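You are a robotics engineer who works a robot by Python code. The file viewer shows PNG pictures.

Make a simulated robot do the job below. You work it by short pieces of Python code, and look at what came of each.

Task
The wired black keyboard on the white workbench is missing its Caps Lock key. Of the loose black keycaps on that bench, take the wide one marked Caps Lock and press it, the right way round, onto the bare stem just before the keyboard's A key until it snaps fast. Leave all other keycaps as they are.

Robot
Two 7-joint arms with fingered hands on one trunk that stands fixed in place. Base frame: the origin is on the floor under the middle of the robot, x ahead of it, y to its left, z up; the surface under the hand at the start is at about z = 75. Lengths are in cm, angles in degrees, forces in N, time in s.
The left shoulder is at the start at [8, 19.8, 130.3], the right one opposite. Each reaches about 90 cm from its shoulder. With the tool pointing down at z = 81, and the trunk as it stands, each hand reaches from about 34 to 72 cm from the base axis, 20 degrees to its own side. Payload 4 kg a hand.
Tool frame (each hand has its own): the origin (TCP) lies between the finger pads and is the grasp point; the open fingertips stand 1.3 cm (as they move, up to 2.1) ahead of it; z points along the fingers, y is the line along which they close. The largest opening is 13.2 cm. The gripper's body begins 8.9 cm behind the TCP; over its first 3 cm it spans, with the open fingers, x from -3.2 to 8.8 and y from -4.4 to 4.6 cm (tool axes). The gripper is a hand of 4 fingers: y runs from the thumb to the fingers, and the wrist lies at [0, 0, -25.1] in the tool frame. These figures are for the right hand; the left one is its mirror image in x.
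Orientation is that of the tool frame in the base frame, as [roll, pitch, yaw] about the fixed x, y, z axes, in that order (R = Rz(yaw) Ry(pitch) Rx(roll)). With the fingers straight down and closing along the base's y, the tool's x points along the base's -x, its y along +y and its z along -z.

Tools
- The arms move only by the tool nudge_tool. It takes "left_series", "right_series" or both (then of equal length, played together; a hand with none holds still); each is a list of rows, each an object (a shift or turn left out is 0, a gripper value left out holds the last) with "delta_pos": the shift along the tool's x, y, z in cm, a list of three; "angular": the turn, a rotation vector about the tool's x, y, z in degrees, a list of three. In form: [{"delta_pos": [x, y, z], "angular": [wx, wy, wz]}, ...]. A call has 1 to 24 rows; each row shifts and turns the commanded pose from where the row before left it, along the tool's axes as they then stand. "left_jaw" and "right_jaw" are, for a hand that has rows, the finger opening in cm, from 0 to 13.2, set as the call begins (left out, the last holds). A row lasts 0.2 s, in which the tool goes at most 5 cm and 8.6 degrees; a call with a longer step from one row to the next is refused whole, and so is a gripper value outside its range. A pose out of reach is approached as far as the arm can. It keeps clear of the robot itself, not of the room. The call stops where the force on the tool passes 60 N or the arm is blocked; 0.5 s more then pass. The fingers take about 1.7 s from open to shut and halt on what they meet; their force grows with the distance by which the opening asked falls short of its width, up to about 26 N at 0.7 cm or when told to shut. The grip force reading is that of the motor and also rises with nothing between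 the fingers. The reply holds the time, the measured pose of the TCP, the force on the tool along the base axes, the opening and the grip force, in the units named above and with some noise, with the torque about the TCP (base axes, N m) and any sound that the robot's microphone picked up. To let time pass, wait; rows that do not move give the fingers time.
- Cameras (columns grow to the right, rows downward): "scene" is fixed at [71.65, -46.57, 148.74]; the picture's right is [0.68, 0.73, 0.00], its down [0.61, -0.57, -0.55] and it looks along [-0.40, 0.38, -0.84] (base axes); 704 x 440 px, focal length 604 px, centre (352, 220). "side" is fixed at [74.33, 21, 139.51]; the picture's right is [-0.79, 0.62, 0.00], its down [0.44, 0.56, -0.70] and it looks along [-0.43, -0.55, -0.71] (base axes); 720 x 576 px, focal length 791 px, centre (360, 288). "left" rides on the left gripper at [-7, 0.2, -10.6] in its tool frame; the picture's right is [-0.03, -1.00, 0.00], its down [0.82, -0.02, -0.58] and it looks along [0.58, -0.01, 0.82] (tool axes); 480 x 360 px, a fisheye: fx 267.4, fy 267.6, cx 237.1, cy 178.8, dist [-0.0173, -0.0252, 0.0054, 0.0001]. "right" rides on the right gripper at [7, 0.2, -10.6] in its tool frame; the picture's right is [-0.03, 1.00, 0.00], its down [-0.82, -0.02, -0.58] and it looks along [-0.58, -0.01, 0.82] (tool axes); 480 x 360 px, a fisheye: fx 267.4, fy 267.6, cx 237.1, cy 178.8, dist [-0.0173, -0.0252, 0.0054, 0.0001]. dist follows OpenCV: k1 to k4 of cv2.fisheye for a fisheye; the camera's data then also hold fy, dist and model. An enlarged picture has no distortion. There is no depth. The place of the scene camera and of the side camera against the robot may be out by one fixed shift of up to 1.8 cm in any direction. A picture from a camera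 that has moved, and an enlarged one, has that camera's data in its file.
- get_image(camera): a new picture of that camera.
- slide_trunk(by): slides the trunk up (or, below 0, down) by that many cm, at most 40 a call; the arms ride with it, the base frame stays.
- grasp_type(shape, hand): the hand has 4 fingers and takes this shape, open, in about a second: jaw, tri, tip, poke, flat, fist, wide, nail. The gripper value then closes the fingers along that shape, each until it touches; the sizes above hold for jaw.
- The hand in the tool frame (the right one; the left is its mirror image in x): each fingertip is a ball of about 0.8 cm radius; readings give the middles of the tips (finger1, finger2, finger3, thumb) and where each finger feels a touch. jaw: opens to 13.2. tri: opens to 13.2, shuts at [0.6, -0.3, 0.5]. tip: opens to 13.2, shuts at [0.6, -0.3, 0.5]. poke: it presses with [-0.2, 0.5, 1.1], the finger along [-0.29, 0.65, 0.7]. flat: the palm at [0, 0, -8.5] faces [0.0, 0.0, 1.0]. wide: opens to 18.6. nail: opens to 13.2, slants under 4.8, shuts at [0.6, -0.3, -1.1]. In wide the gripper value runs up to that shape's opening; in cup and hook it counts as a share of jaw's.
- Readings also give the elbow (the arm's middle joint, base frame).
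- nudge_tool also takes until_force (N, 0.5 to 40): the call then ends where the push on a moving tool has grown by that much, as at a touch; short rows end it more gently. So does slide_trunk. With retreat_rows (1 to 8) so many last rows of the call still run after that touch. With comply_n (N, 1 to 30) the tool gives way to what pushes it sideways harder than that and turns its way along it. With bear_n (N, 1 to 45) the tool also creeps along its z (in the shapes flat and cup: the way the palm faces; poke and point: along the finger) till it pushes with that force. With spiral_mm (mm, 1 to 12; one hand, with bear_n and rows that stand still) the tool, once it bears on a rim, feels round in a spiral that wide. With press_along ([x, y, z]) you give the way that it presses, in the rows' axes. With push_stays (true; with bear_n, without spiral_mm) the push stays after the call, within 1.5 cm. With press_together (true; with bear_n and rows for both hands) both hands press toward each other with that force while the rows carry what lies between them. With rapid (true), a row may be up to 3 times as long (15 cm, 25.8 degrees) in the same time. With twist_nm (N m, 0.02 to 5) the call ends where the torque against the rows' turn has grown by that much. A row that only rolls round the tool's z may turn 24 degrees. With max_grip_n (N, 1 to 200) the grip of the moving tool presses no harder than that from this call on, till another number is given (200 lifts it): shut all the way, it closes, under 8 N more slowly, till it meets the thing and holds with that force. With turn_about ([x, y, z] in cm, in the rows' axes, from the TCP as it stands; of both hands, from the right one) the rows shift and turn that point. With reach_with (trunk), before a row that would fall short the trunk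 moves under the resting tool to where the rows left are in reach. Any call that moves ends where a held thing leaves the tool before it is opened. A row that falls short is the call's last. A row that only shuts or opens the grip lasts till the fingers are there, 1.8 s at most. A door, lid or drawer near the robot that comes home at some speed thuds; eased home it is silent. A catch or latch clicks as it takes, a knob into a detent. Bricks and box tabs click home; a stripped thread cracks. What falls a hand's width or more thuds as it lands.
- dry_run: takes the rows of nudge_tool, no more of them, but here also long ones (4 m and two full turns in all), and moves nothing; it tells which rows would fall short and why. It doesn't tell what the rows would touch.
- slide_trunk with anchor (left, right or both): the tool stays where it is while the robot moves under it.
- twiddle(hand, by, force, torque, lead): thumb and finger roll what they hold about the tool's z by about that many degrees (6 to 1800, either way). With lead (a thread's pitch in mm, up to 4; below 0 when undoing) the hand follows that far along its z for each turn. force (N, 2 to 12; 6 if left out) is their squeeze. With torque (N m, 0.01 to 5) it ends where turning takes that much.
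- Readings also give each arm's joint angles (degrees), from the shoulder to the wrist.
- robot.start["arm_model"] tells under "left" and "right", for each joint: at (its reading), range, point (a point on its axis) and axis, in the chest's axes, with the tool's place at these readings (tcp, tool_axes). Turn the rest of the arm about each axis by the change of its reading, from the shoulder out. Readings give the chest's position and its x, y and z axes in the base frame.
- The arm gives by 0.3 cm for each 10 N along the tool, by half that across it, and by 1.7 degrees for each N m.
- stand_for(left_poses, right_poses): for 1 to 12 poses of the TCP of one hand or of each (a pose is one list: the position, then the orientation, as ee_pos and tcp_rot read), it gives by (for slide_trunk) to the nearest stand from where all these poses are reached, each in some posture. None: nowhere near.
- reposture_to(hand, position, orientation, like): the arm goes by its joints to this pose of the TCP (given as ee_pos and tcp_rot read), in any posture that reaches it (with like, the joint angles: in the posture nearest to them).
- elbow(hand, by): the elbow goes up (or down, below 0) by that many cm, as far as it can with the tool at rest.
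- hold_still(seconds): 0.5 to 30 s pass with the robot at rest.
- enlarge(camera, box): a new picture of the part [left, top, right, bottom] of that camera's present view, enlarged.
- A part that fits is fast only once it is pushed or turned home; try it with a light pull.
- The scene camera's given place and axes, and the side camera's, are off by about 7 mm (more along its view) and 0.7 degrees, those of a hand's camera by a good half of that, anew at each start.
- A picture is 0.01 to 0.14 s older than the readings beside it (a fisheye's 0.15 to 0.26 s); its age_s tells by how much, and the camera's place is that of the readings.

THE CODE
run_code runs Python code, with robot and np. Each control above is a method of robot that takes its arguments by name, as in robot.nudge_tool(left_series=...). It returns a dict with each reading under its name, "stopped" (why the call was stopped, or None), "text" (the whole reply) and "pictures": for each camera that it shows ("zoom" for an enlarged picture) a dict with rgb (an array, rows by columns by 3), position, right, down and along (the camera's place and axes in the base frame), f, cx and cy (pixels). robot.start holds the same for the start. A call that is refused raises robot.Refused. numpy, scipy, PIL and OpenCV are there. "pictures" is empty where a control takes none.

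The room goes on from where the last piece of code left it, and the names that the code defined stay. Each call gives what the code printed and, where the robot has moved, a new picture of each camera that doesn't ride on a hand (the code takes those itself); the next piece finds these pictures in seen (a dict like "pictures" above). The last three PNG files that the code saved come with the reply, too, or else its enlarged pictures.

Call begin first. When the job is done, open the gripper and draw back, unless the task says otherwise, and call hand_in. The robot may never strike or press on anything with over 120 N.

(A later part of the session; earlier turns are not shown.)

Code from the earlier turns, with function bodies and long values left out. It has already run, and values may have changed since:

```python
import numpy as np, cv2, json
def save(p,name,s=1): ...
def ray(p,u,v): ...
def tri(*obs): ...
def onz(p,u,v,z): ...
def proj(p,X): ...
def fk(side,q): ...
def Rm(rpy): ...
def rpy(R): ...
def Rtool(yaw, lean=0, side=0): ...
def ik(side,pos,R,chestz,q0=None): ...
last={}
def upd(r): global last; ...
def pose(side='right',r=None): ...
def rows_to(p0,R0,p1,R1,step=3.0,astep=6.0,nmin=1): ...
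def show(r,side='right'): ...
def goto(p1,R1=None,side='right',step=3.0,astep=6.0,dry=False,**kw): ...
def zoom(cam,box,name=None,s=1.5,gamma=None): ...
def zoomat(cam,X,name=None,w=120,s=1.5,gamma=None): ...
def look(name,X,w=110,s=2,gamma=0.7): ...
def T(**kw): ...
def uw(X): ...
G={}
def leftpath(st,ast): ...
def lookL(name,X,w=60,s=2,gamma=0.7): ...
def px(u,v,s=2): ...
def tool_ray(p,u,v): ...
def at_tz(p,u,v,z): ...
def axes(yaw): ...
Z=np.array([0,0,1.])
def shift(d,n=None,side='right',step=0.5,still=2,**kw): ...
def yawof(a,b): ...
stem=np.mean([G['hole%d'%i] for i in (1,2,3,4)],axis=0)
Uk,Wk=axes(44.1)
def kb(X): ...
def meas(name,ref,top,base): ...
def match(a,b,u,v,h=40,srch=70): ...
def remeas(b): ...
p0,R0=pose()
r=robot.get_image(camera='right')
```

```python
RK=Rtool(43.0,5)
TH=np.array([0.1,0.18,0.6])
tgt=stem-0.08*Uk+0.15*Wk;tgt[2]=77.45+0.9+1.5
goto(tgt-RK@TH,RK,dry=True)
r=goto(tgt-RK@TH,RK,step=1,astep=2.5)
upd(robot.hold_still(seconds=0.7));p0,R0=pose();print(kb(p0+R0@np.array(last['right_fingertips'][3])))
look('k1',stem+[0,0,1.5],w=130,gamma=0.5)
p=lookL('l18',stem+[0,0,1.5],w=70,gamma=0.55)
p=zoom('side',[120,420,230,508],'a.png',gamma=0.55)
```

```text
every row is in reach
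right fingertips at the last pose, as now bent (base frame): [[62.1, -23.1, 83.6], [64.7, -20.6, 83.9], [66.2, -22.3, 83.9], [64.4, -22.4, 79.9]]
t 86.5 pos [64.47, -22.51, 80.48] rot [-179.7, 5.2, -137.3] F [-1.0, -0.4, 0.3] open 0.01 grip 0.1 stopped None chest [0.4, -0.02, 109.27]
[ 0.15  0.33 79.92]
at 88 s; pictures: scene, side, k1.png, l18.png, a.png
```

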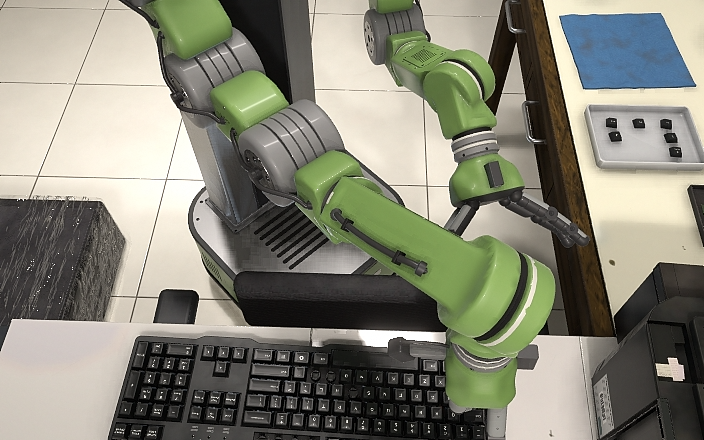

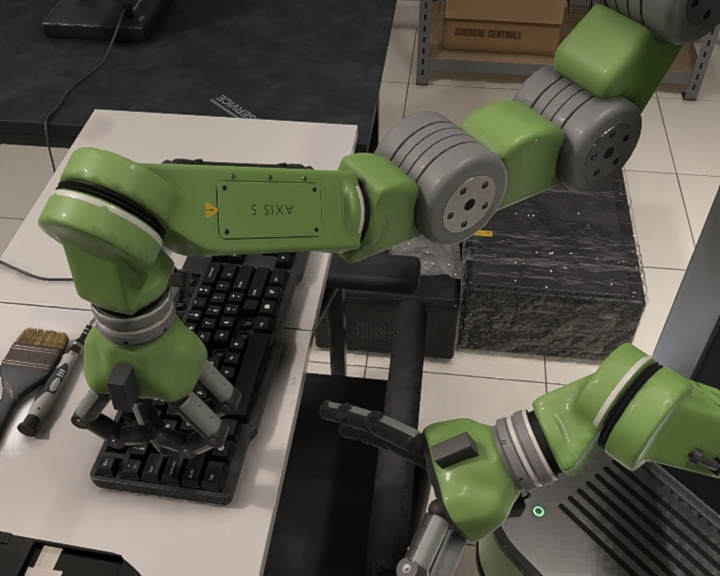

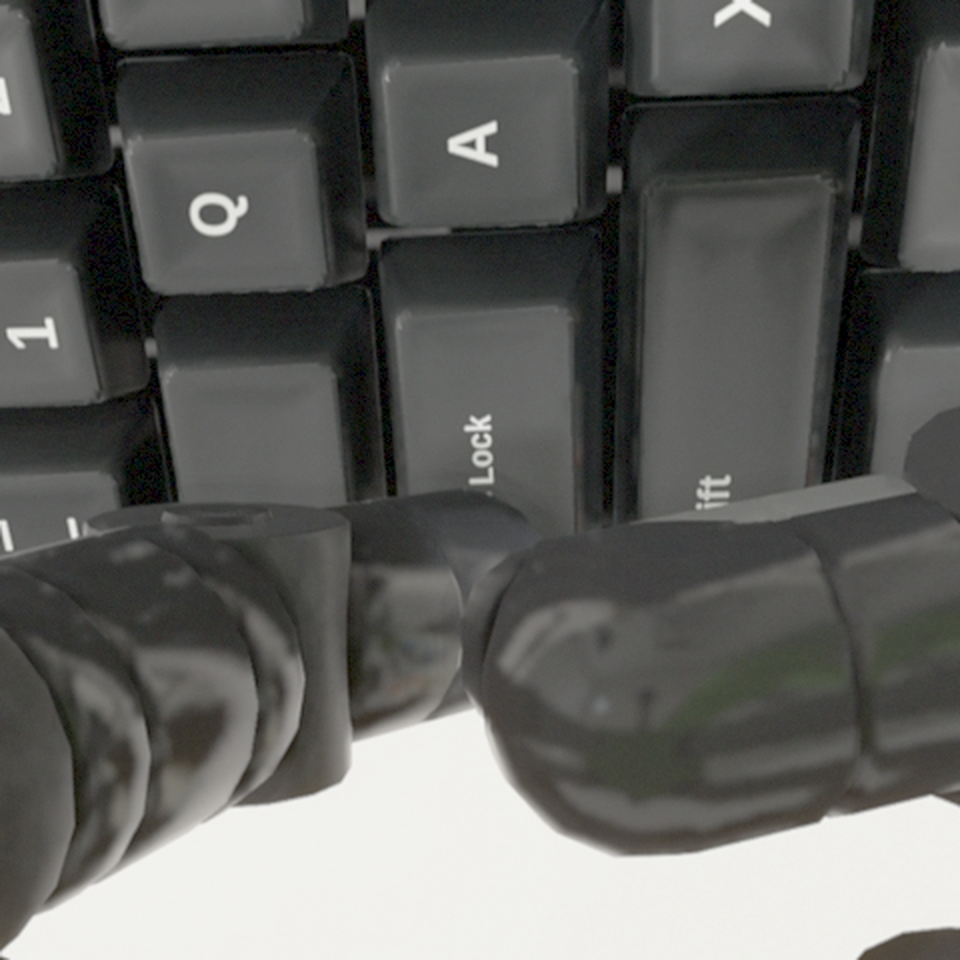

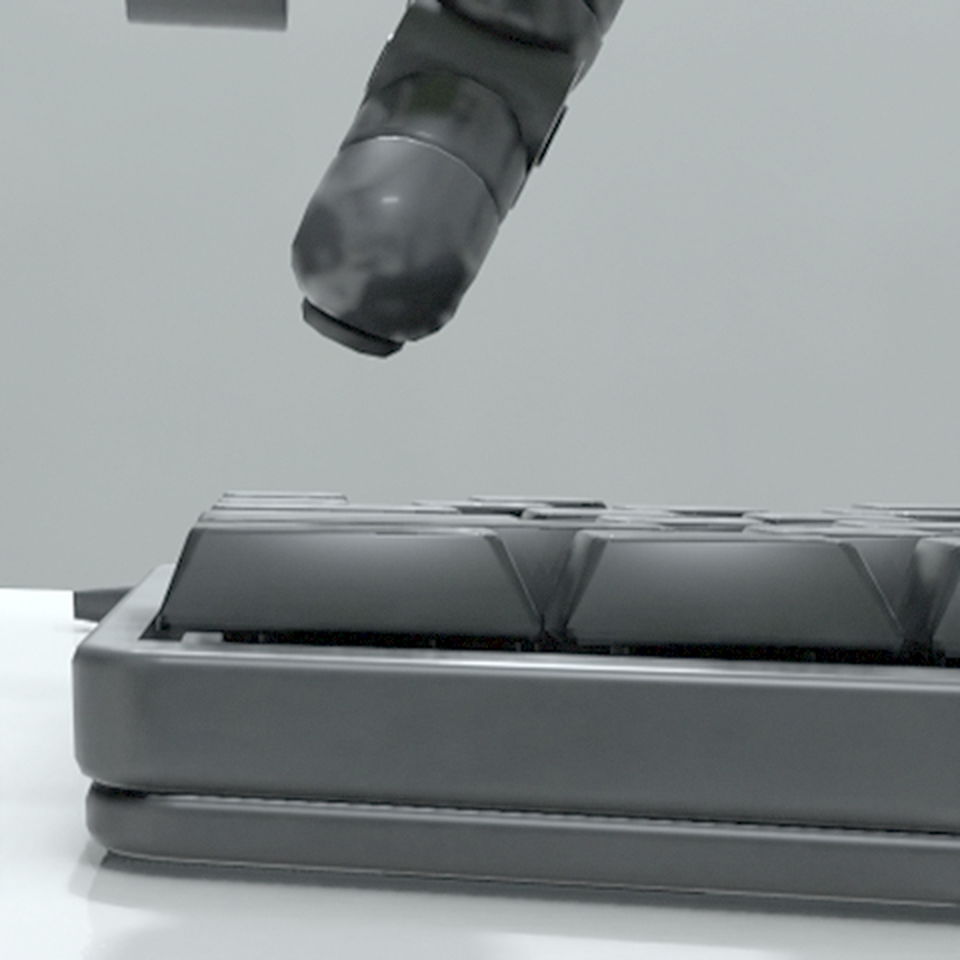

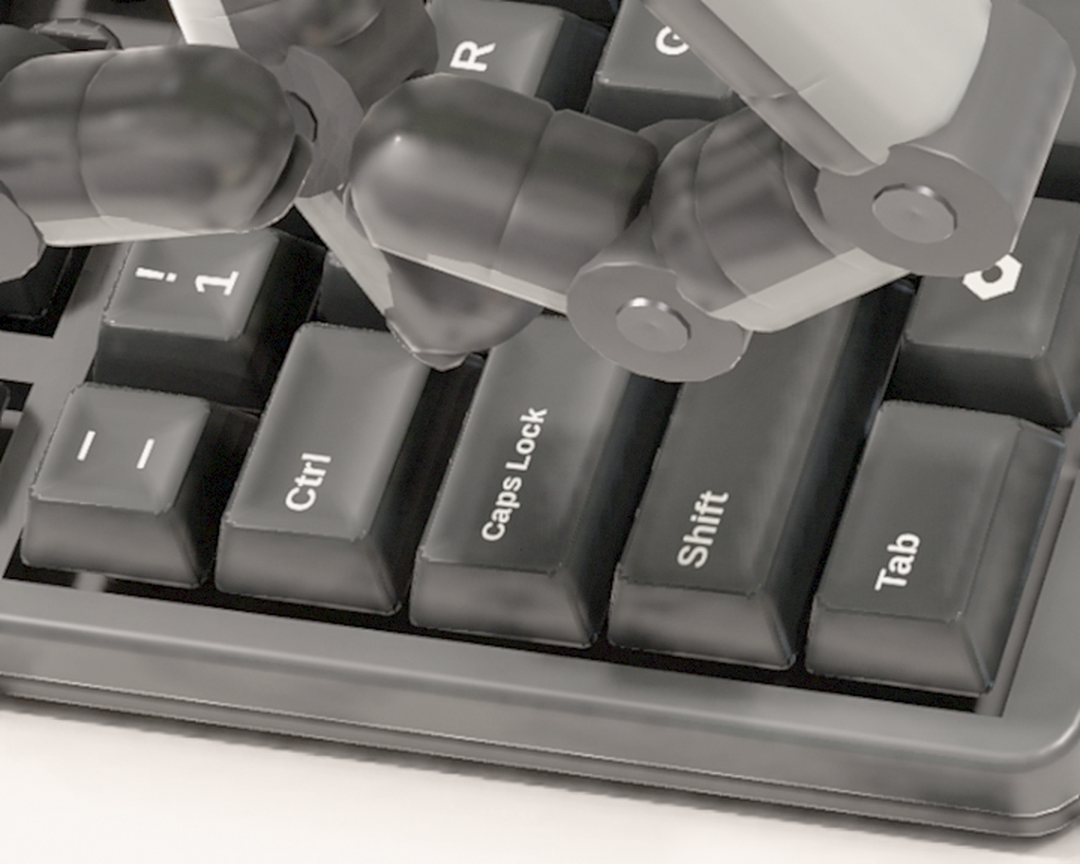

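```python
ps=p
off=np.array([0.1,1.33,-1.43])
E=np.mean([onz(ps,*px(u,v,1.5),G[k][2]+off[2])-G[k] for k,(u,v) in dict(Ctrl=(307,483),Shift=(703,529),Tab=(898,560)).items()],axis=0);print(E)
print('nail',kb(onz(ps,*px(441,364,1.5),78.75+off[2])-E))
print('cap corners',[kb(onz(ps,*px(u,v,1.5),77.47+off[2])-E) for u,v in [(420,556),(555,571)]])
print('ctrl/shift corners',[kb(onz(ps,*px(u,v,1.5),77.45+off[2])-E) for u,v in [(223,521),(362,539),(617,577),(755,594)]])
```

```text
[-0.94  1.33 -1.43]
nail [ 0.14  0.73 78.75]
cap corners [array([ 1.41,  0.76, 77.47]), array([ 1.4 , -0.53, 77.47])]
ctrl/shift corners [array([ 1.29,  2.7 , 77.45]), array([ 1.3 ,  1.36, 77.45]), array([ 1.37, -1.11, 77.45]), array([ 1.37, -2.43, 77.45])]
at 88 s; pictures: none, as the robot has not moved
```

```python
r=shift(-0.42*Wk-0.9*Z,step=0.4)
upd(robot.hold_still(seconds=0.6))
ps=zoom('side',[120,420,230,508],'b.png',gamma=0.55)
r=shift(-0.9*Z,step=0.08,until_force=3,still=0);print(r['text'])
upd(robot.hold_still(seconds=0.6));print(last['right_mean force'],last.get('right_touch'),last['right_fingertips'])
p0,R0=pose()
if last.get('right_touch') and last['right_touch'][3] is not None: print('touch',kb(p0+R0@np.array(last['right_touch'][3])))
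p=lookL('l19',stem+[0,0,1.5],w=70,gamma=0.55)
ps=zoom('side',[120,420,230,508],'a.png',gamma=0.55)
```

```text
t 88.8 pos [64.18, -22.13, 79.4] rot [-179.7, 5.2, -137.3] F [-0.3, 0.3, -0.7] open 0.01 grip 0.0 stopped None chest [0.39, -0.02, 109.27]
t 92.1 pos [64.21, -22.17, 78.78] rot [-179.7, 5.2, -137.3] F [-0.2, -0.3, 0.5] open 0.01 grip 0.1 stopped None chest [0.38, -0.01, 109.27]
t: 92.1
left_ee_pos: [56.62, -6.37, 79.83]
left_tcp_rot: [179.9, -63.0, -27.9]
left_contact_force: [0.4, -0.1, 0.4]
left_moment: [0.02, 0.03, 0.0]
left_opening: 18.6
left_grip_force: 0.0
left_shape: wide
left_fingertips: [[-1.73, 10.26, -1.21], [1.65, 10.19, -1.2], [1.84, -10.19, -1.21], [-1.77, -10.03, -1.35]]
left_joint angles: [-28.5, -11.7, 28.6, 105.9, 160.2, 70.2, 71.1]
left_elbow: [11.89, 17.15, 77.56]
right_ee_pos: [64.21, -22.17, 78.78]
right_tcp_rot: [-179.7, 5.2, -137.3]
right_contact_force: [-0.2, -0.3, 0.5]
right_moment: [0.02, -0.02, 0.03]
right_opening: 0.01
right_grip_force: 0.1
right_shape: poke
right_fingertips: [[1.83, 1.09, -3.35], [-1.8, 1.15, -3.25], [-1.81, -1.07, -3.32], [-0.01, 0.02, 0.51]]
right_touch: [-, -, -, [0.14, 0.08, 1.65]]
right_joint angles: [4.0, 27.7, 50.7, 36.1, 127.4, 143.3, -11.8]
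right_elbow: [32.96, -21.64, 94.58]
right joints allow a turn about the tool's z of: [200.0, -170.0]
trunk travel left (down, up): [-49.9, 34.1]
chest position: [0.38, -0.01, 109.27]
chest axes: [[1.0, 0.0, -0.0023], [0.0, 1.0, 0.0005], [0.0023, -0.0005, 1.0]]
heard: click
[0.07, 0.72, 0.68] [None, None, None, [0.22, 0.1, 1.52]] [[1.83, 1.09, -3.35], [-1.8, 1.15, -3.25], [-1.81, -1.07, -3.32], [0.08, 0.06, 0.53]]
touch [ 0.03 -0.11 77.23]
at 93 s; pictures: scene, side, b.png, l19.png, a.png
```

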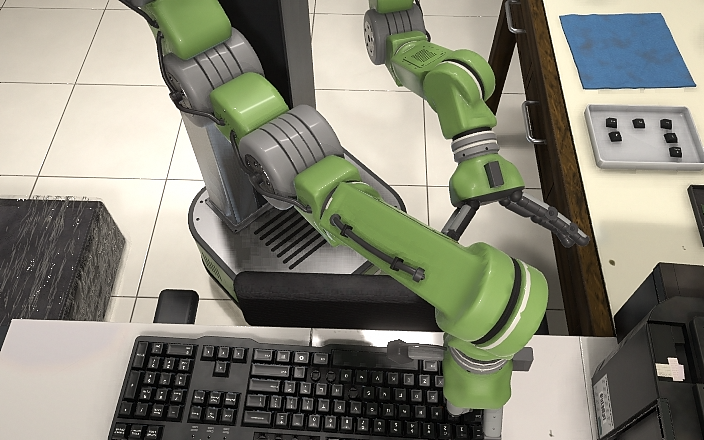

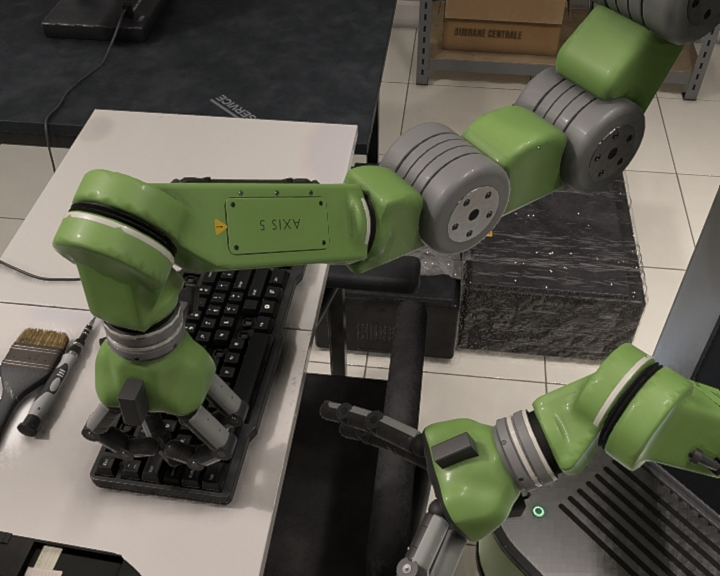

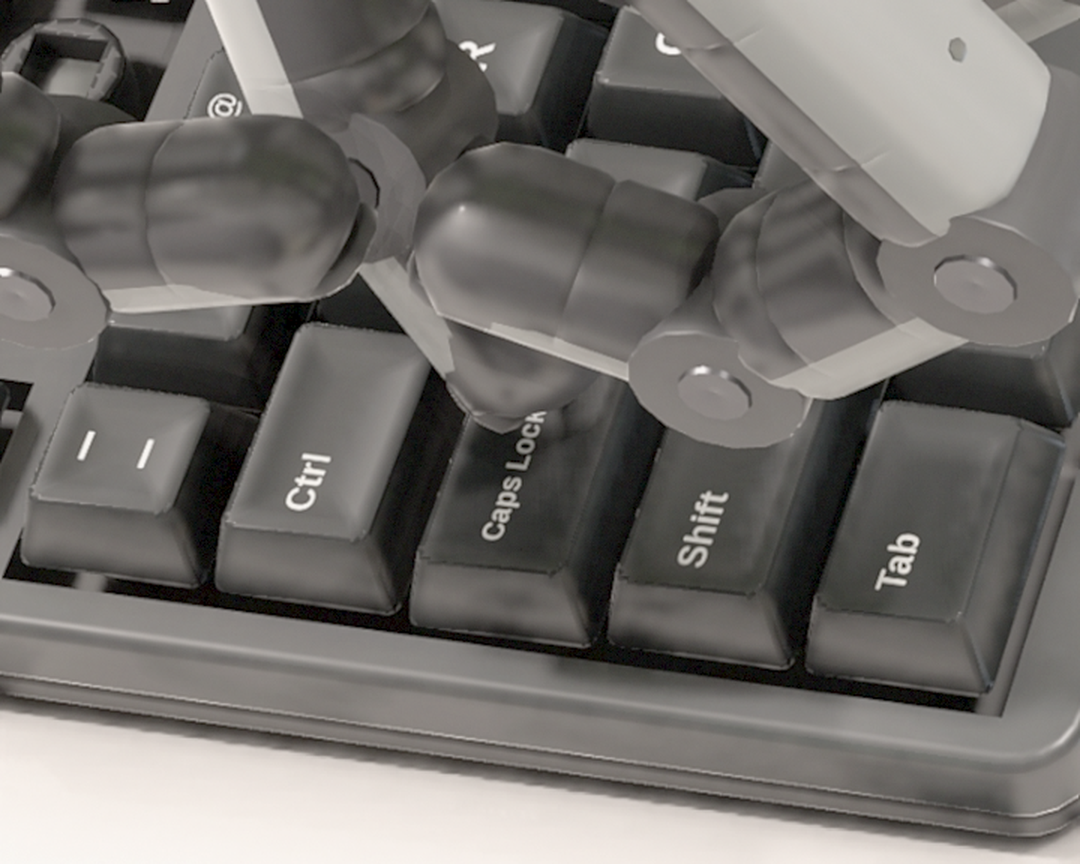

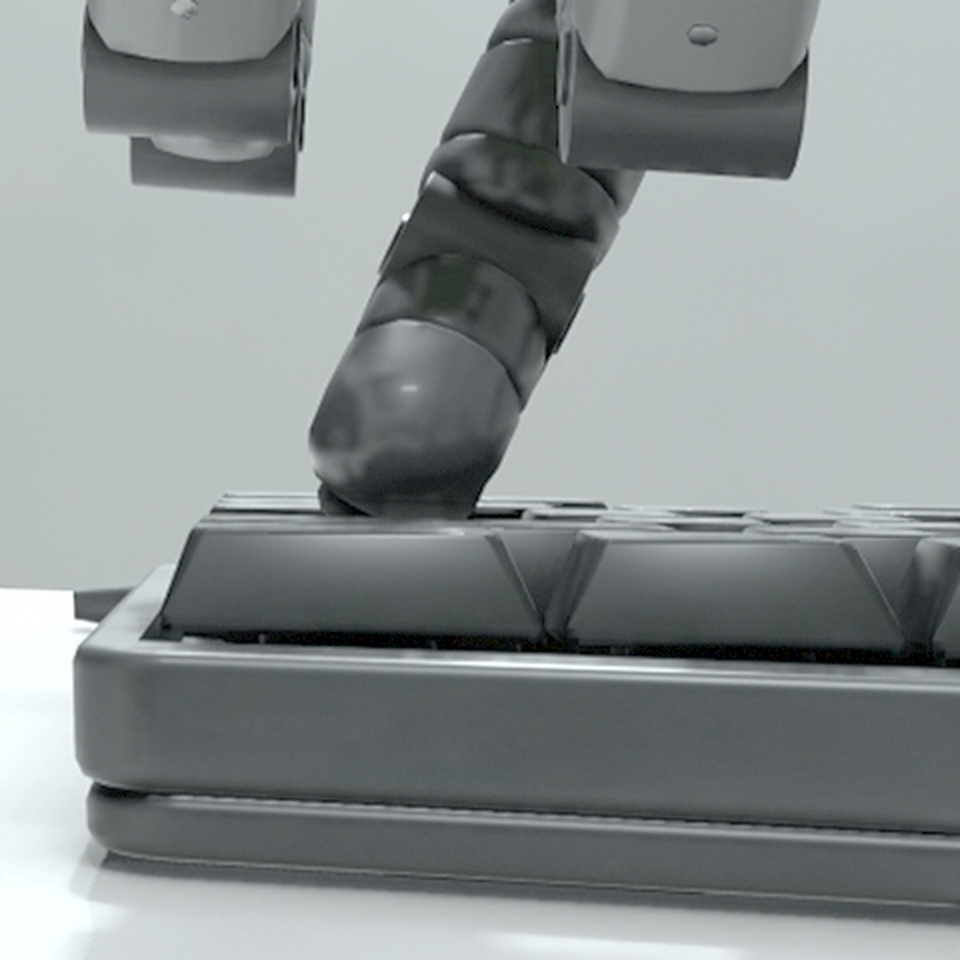

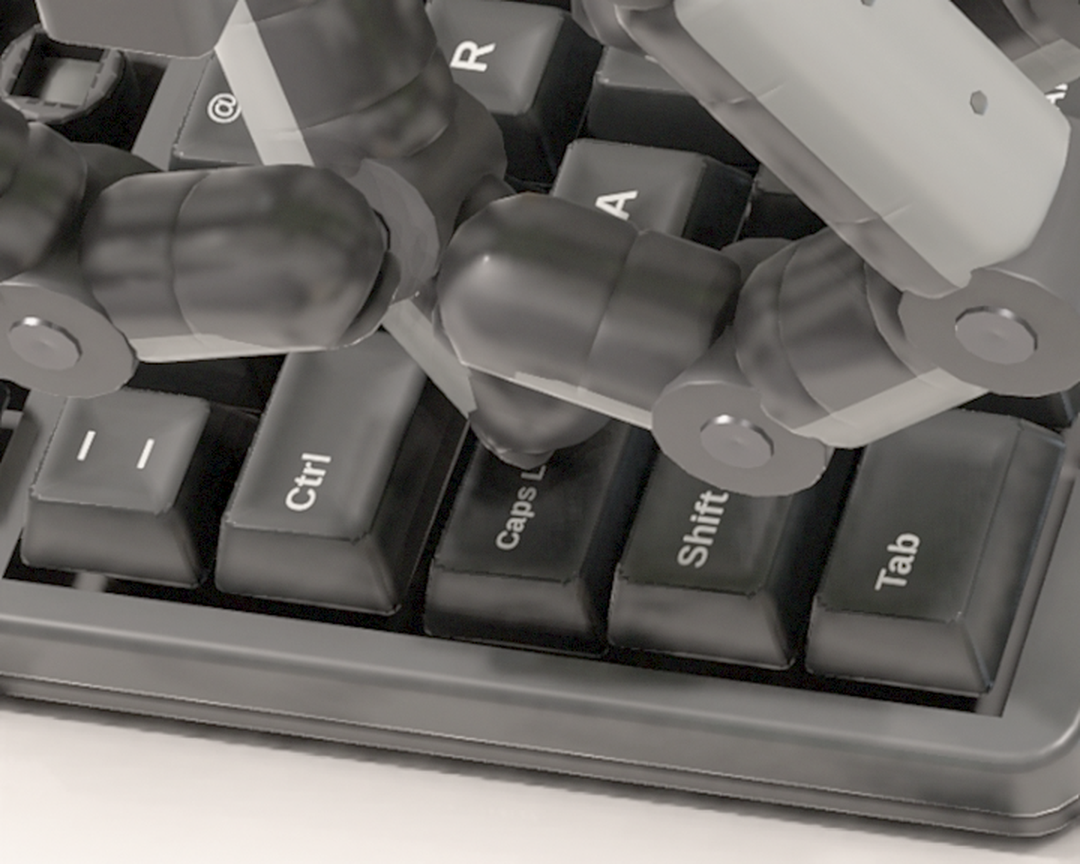

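```python
def brief(r):
    print([l for l in r['text'].split('\n') if not l.startswith(('left','chest','trunk','right_joint','right joints','right_elbow','right_shape'))])
r=shift(-0.6*Z,step=0.06,until_force=6,still=0);brief(r)
upd(robot.hold_still(seconds=0.6));brief(last)
p=lookL('l20',stem+[0,0,1.5],w=70,gamma=0.55)
ps=zoom('side',[120,420,230,508],'a.png',gamma=0.55)
```

```text
t 95.0 pos [64.23, -22.22, 78.83] rot [-179.7, 5.2, -137.3] F [-0.3, 0.7, 2.8] open 0.01 grip 0.2 stopped stopped in row 8 (right hand): the force on the tool changed by as much as was asked; the commanded pose now lies on the row's line, as far along as the tool got chest [0.34, 0.01, 109.27]
['t: 95.0', 'right_ee_pos: [64.23, -22.22, 78.83]', 'right_tcp_rot: [-179.7, 5.2, -137.3]', 'right_contact_force: [-0.3, 0.7, 2.8]', 'right_moment: [0.03, 0.03, 0.01]', 'right_opening: 0.01', 'right_grip_force: 0.2', 'right_fingertips: [[1.83, 1.09, -3.35], [-1.8, 1.15, -3.25], [-1.81, -1.07, -3.32], [0.12, 0.05, 0.72]]', 'right_touch: [-, -, -, [0.23, 0.07, 1.62]]', "stopped in row 8 (right hand): the force on the tool changed by as much as was asked; the commanded pose now lies on the row's line, as far along as the tool got"]
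['t: 95.7', 'right_ee_pos: [64.02, -22.13, 78.72]', 'right_tcp_rot: [-179.7, 5.2, -137.3]', 'right_contact_force: [0.1, 0.0, 2.2]', 'right_mean force: [0.14, 0.61, 2.67]', 'right_moment: [0.07, 0.02, 0.02]', 'right_opening: 0.01', 'right_grip_force: 0.1', 'right_fingertips: [[1.83, 1.09, -3.35], [-1.8, 1.15, -3.25], [-1.81, -1.07, -3.32], [0.01, 0.07, 0.48]]', 'right_touch: [-, -, -, [0.05, 0.02, 1.66]]']
at 96 s; pictures: scene, side, l20.png, a.png
```

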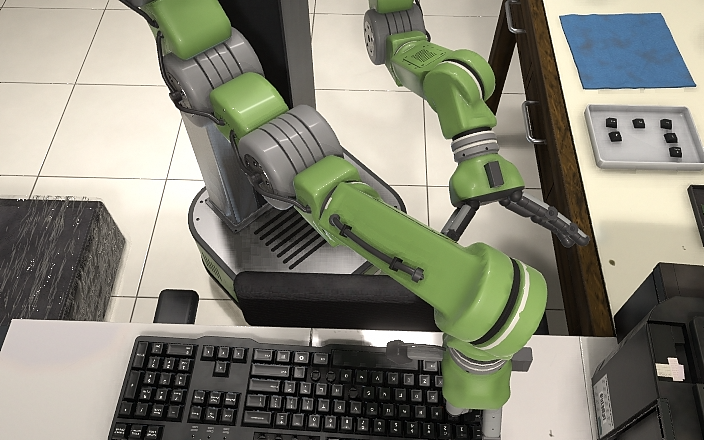

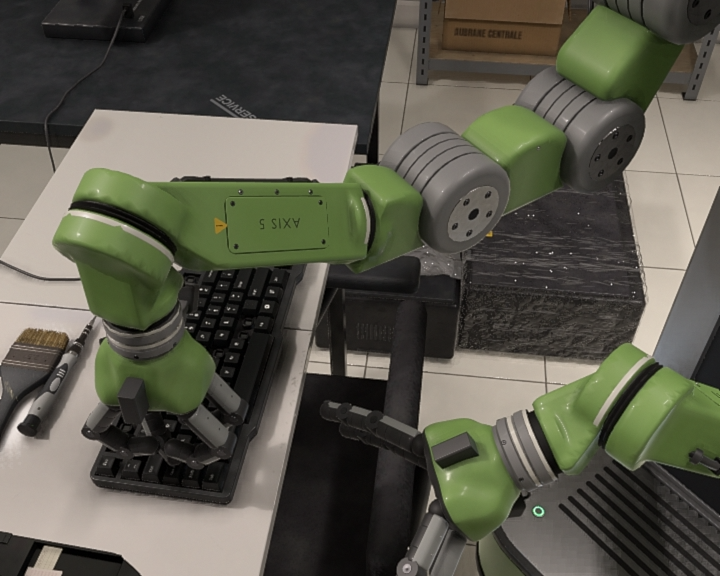

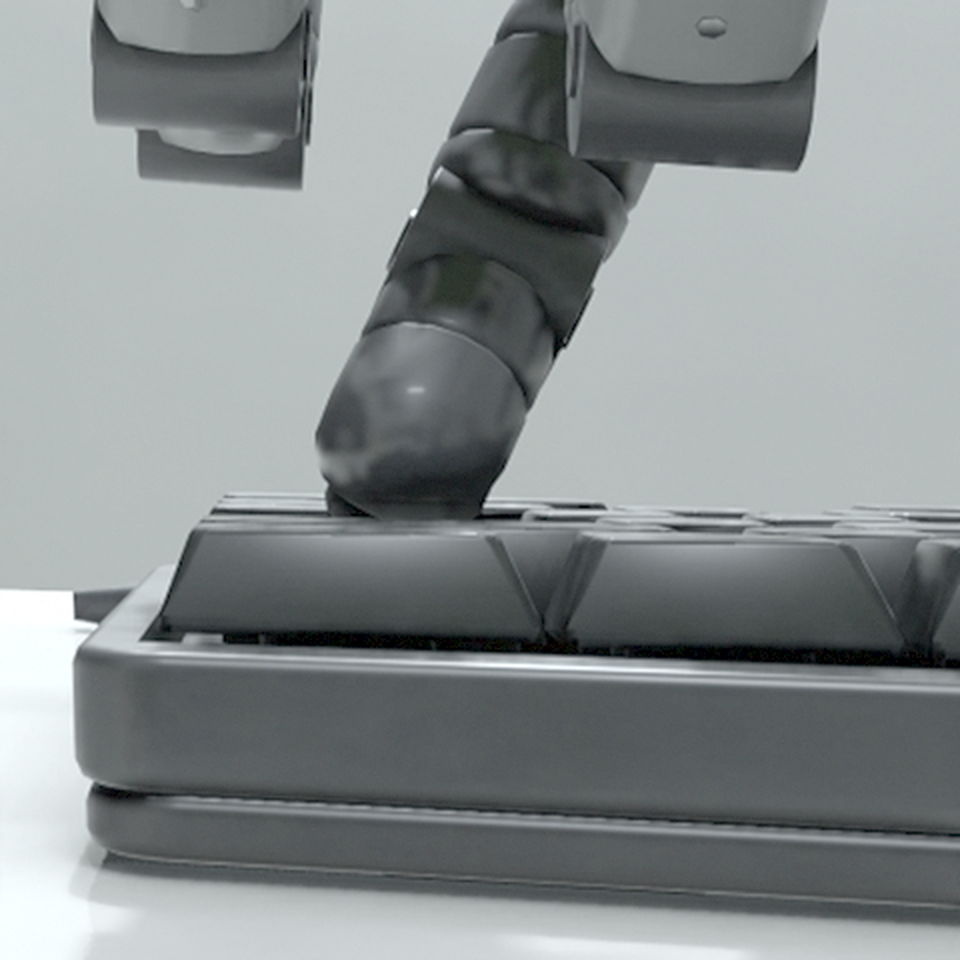

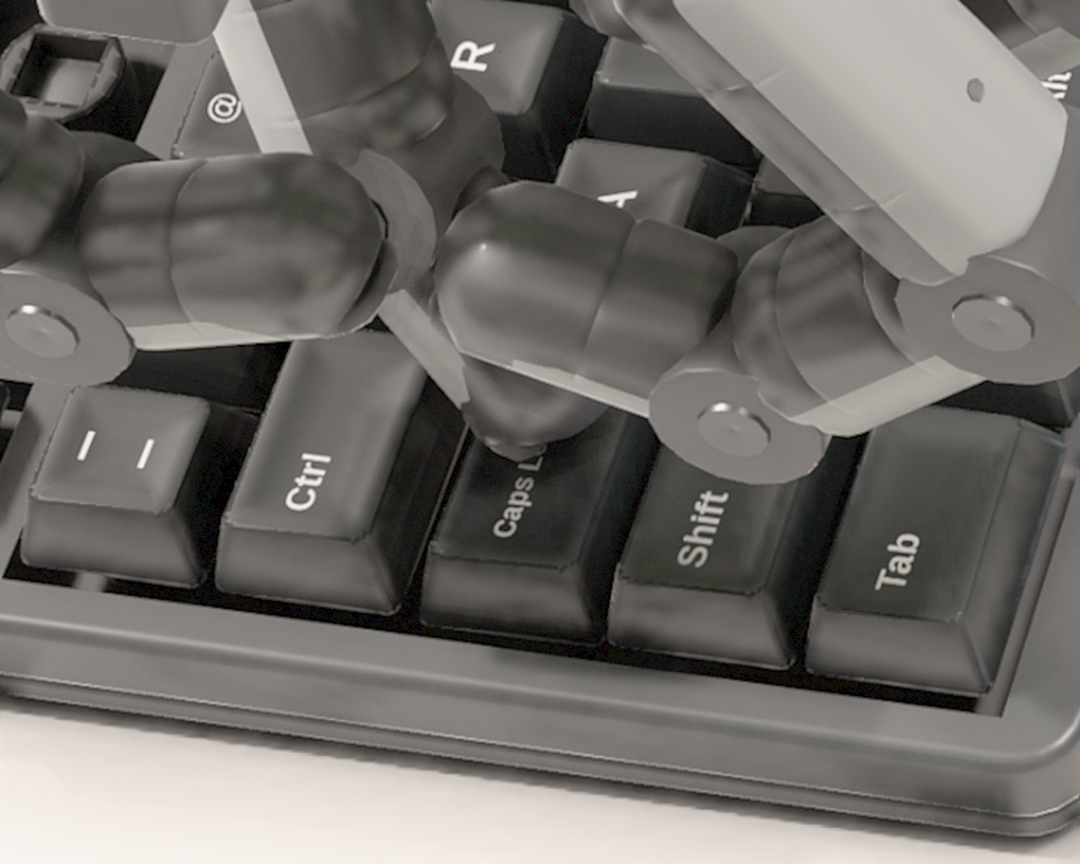

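```python
r=shift(1.6*Z,step=0.2);brief(r)
upd(robot.hold_still(seconds=0.8));brief(last)
look('k2',stem+[0,0,1.5],w=130,gamma=0.5)
p=lookL('l21',stem+[0,0,1.5],w=70,gamma=0.55)
ps=zoom('side',[120,420,230,508],'a.png',gamma=0.55)
```

```text
t 97.8 pos [64.17, -22.11, 80.19] rot [-179.7, 5.2, -137.3] F [0.4, -0.1, 0.1] open 0.01 grip 0.2 stopped None chest [0.39, -0.01, 109.27]
['t: 97.8', 'right_ee_pos: [64.17, -22.11, 80.19]', 'right_tcp_rot: [-179.7, 5.2, -137.3]', 'right_contact_force: [0.4, -0.1, 0.1]', 'right_mean force: [0.3, -0.24, 0.14]', 'right_moment: [-0.05, -0.01, 0.02]', 'right_opening: 0.01', 'right_grip_force: 0.2', 'right_fingertips: [[1.83, 1.09, -3.35], [-1.8, 1.15, -3.25], [-1.81, -1.07, -3.32], [-0.02, -0.01, 0.6]]']
['t: 98.6', 'right_ee_pos: [64.17, -22.11, 80.18]', 'right_tcp_rot: [-179.7, 5.2, -137.3]', 'right_contact_force: [0.4, 0.4, -0.3]', 'right_mean force: [0.25, -0.05, -0.02]', 'right_moment: [0.01, 0.02, 0.03]', 'right_opening: 0.01', 'right_grip_force: 0.0', 'right_fingertips: [[1.83, 1.09, -3.35], [-1.8, 1.15, -3.25], [-1.81, -1.07, -3.32], [-0.02, -0.01, 0.6]]']
at 99 s; pictures: scene, side, k2.png, l21.png, a.png
```

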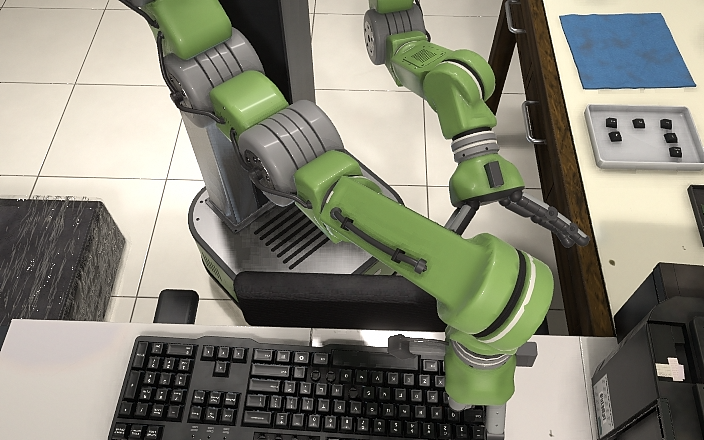

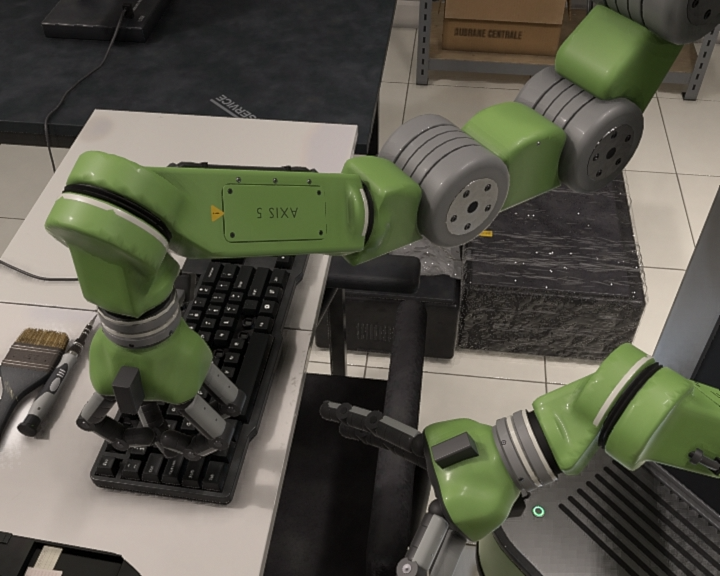

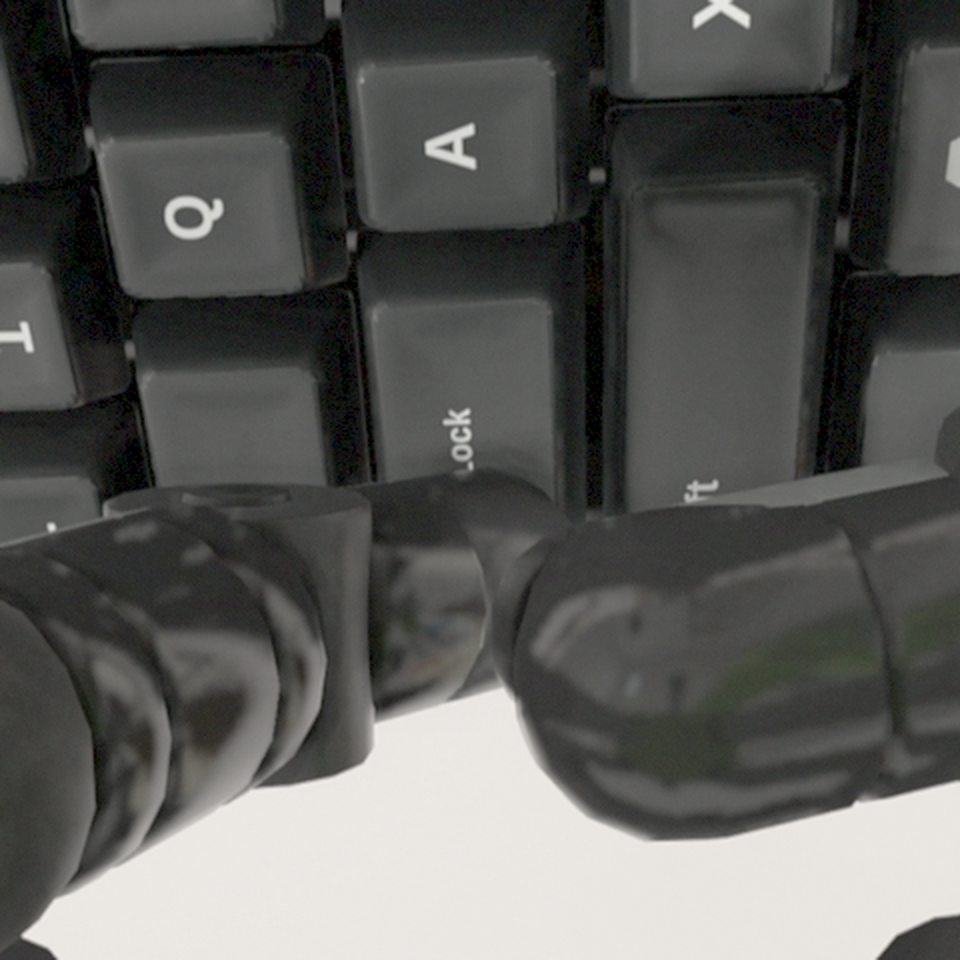

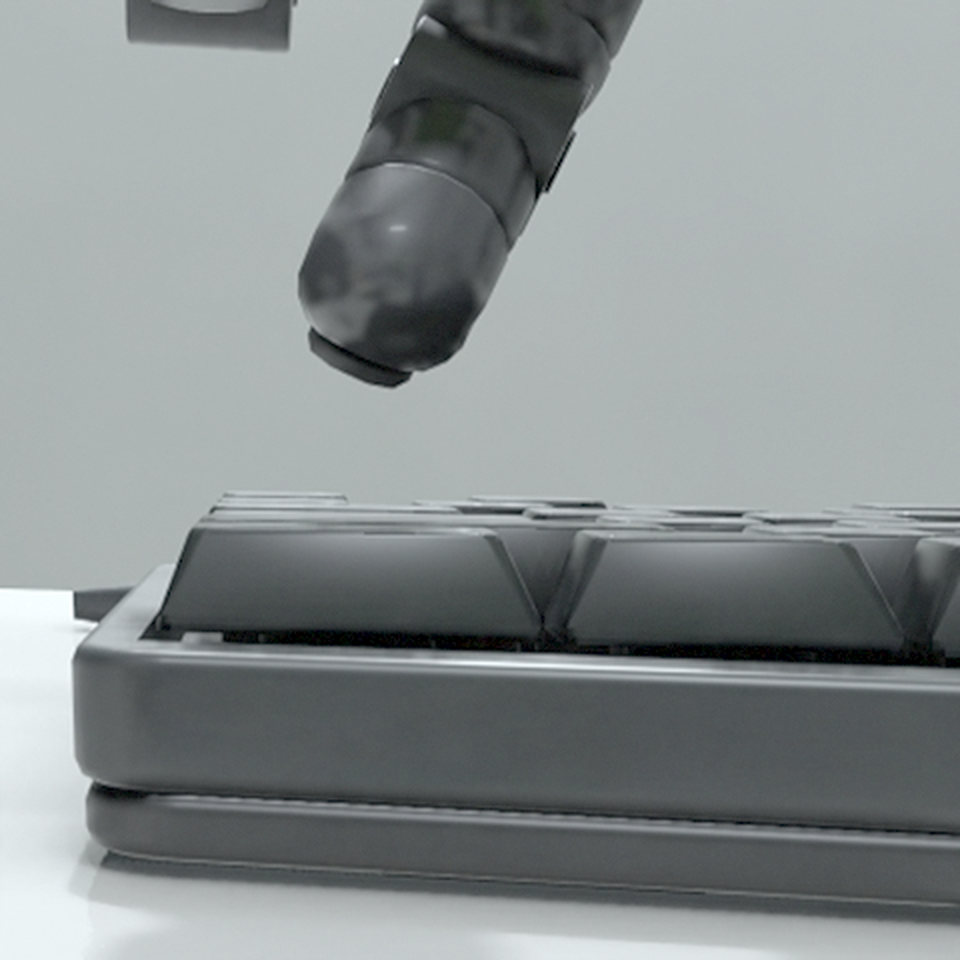

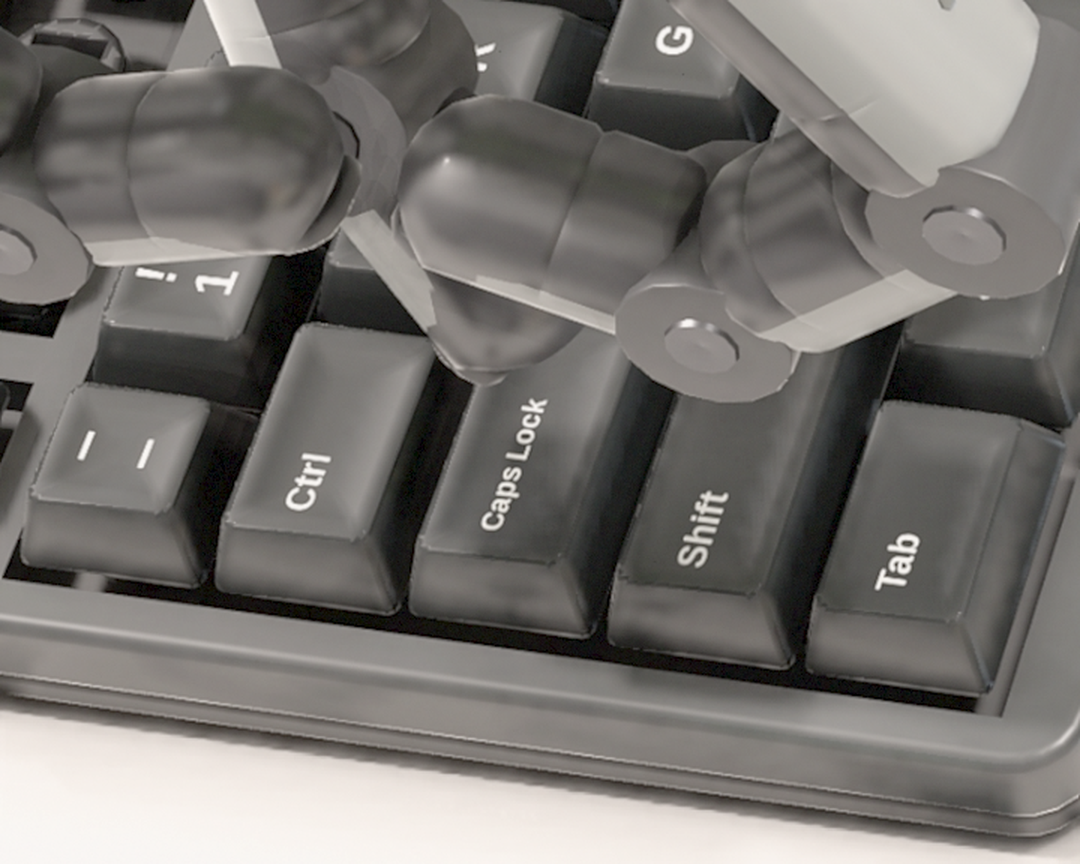

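```python
def heard(r): return [l for l in r['text'].split('\n') if 'heard' in l]
r=shift(-0.9*Z+0.05*Uk,step=0.3);print(heard(r))
tot=0
for i in range(14):
    r=shift(-0.1*Z,n=1,still=3);tot+=0.1
    f=r.get('right_mean force');print(round(tot,2),f,heard(r),r.get('right_touch'))
    if f[2]>14: break
p=lookL('l22',stem+[0,0,1.5],w=70,gamma=0.55)
ps=zoom('side',[120,420,230,508],'a.png',gamma=0.55)
```

```text
t 100.4 pos [64.13, -22.13, 79.47] rot [-179.7, 5.2, -137.3] F [0.6, -0.9, -0.4] open 0.01 grip 0.1 stopped None chest [0.39, -0.02, 109.27]
[]
t 101.3 pos [64.07, -22.25, 79.24] rot [-179.7, 5.2, -137.3] F [-0.3, 0.3, -0.2] open 0.01 grip 0.0 stopped None chest [0.39, -0.02, 109.27]
0.1 [-0.09, 0.21, 0.05] [] None
t 102.2 pos [64.16, -22.14, 78.98] rot [-179.7, 5.2, -137.3] F [0.2, 0.4, -0.3] open 0.01 grip 0.1 stopped None chest [0.39, -0.02, 109.27]
0.2 [-0.1, -0.13, 0.35] [] None
t 103.3 pos [64.07, -22.13, 78.96] rot [-179.7, 5.2, -137.3] F [0.4, 0.0, 0.1] open 0.01 grip 0.1 stopped None chest [0.39, -0.01, 109.27]
0.3 [-0.18, 0.09, 0.39] [] [None, None, None, [0.14, -0.02, 1.65]]
t 104.6 pos [64.02, -22.15, 78.76] rot [-179.7, 5.2, -137.3] F [-0.3, -0.3, 0.2] open 0.01 grip 0.1 stopped None chest [0.39, -0.02, 109.27]
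0.4 [0.22, -0.06, 0.41] ['heard: click'] [None, None, None, [0.08, -0.03, 1.59]]
t 105.6 pos [64.06, -22.21, 78.81] rot [-179.7, 5.2, -137.3] F [-1.1, -1.3, 0.4] open 0.01 grip 0.1 stopped None chest [0.38, -0.02, 109.27]
0.5 [0.24, 0.05, 0.25] [] [None, None, None, [0.09, 0.06, 1.54]]
t 106.5 pos [64.01, -22.18, 78.74] rot [-179.7, 5.2, -137.3] F [-0.4, 0.6, 0.0] open 0.01 grip 0.0 stopped None chest [0.38, -0.01, 109.27]
0.6 [-0.28, 0.02, 0.49] [] [None, None, None, [0.07, 0.04, 1.62]]
t 107.5 pos [64.02, -22.17, 78.72] rot [-179.7, 5.2, -137.3] F [-0.4, -1.0, 1.8] open 0.01 grip 0.1 stopped None chest [0.36, -0.01, 109.27]
0.7 [0.38, -0.45, 1.7] [] [None, None, None, [0.08, -0.04, 1.59]]
t 108.6 pos [64.17, -22.04, 78.7] rot [-179.6, 5.3, -137.3] F [0.9, -0.7, 4.5] open 0.01 grip 0.0 stopped None chest [0.18, 0.03, 109.27]
0.8 [0.07, -0.65, 4.36] [] [None, None, None, [0.06, 0.07, 1.46]]
t 109.5 pos [64.19, -22.01, 78.7] rot [-179.6, 5.3, -137.3] F [1.5, 0.0, 4.2] open 0.01 grip 0.0 stopped None chest [0.19, 0.04, 109.27]
0.9 [0.63, -0.01, 4.57] [] [None, None, None, [0.13, 0.1, 1.48]]
t 110.6 pos [64.2, -22.03, 78.69] rot [-179.6, 5.3, -137.2] F [0.5, 0.3, 7.5] open 0.01 grip 0.0 stopped None chest [0.17, 0.04, 109.27]
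1.0 [1.1, 0.03, 6.17] [] [None, None, None, [0.17, 0.11, 1.55]]
t 111.6 pos [64.19, -22.02, 78.73] rot [-179.6, 5.3, -137.2] F [0.3, 0.0, 6.1] open 0.01 grip 0.1 stopped None chest [0.15, 0.05, 109.27]
1.1 [0.73, -0.03, 7.47] [] [None, None, None, [0.06, 0.03, 1.61]]
t 112.5 pos [64.15, -22.07, 78.68] rot [-179.6, 5.4, -137.2] F [1.2, 0.3, 7.8] open 0.01 grip 0.0 stopped None chest [0.14, 0.06, 109.27]
1.2 [0.95, 0.49, 9.12] [] [None, None, None, [0.12, 0.11, 1.47]]
t 113.4 pos [64.19, -22.03, 78.66] rot [-179.6, 5.4, -137.2] F [1.3, 1.9, 9.0] open 0.01 grip 0.0 stopped None chest [0.13, 0.08, 109.27]
1.3 [0.81, 0.27, 9.03] [] [None, None, None, [0.05, 0.17, 1.49]]
t 114.3 pos [64.15, -22.25, 78.57] rot [-179.5, 5.4, -137.2] F [-0.2, 0.2, 14.0] open 0.01 grip 0.0 stopped None chest [0.05, -0.03, 109.26]
1.4 [-0.46, -0.47, 12.93] ['heard: snap'] [None, None, None, [0.17, 0.12, 1.45]]
at 114 s; pictures: scene, side, l22.png, a.png
```

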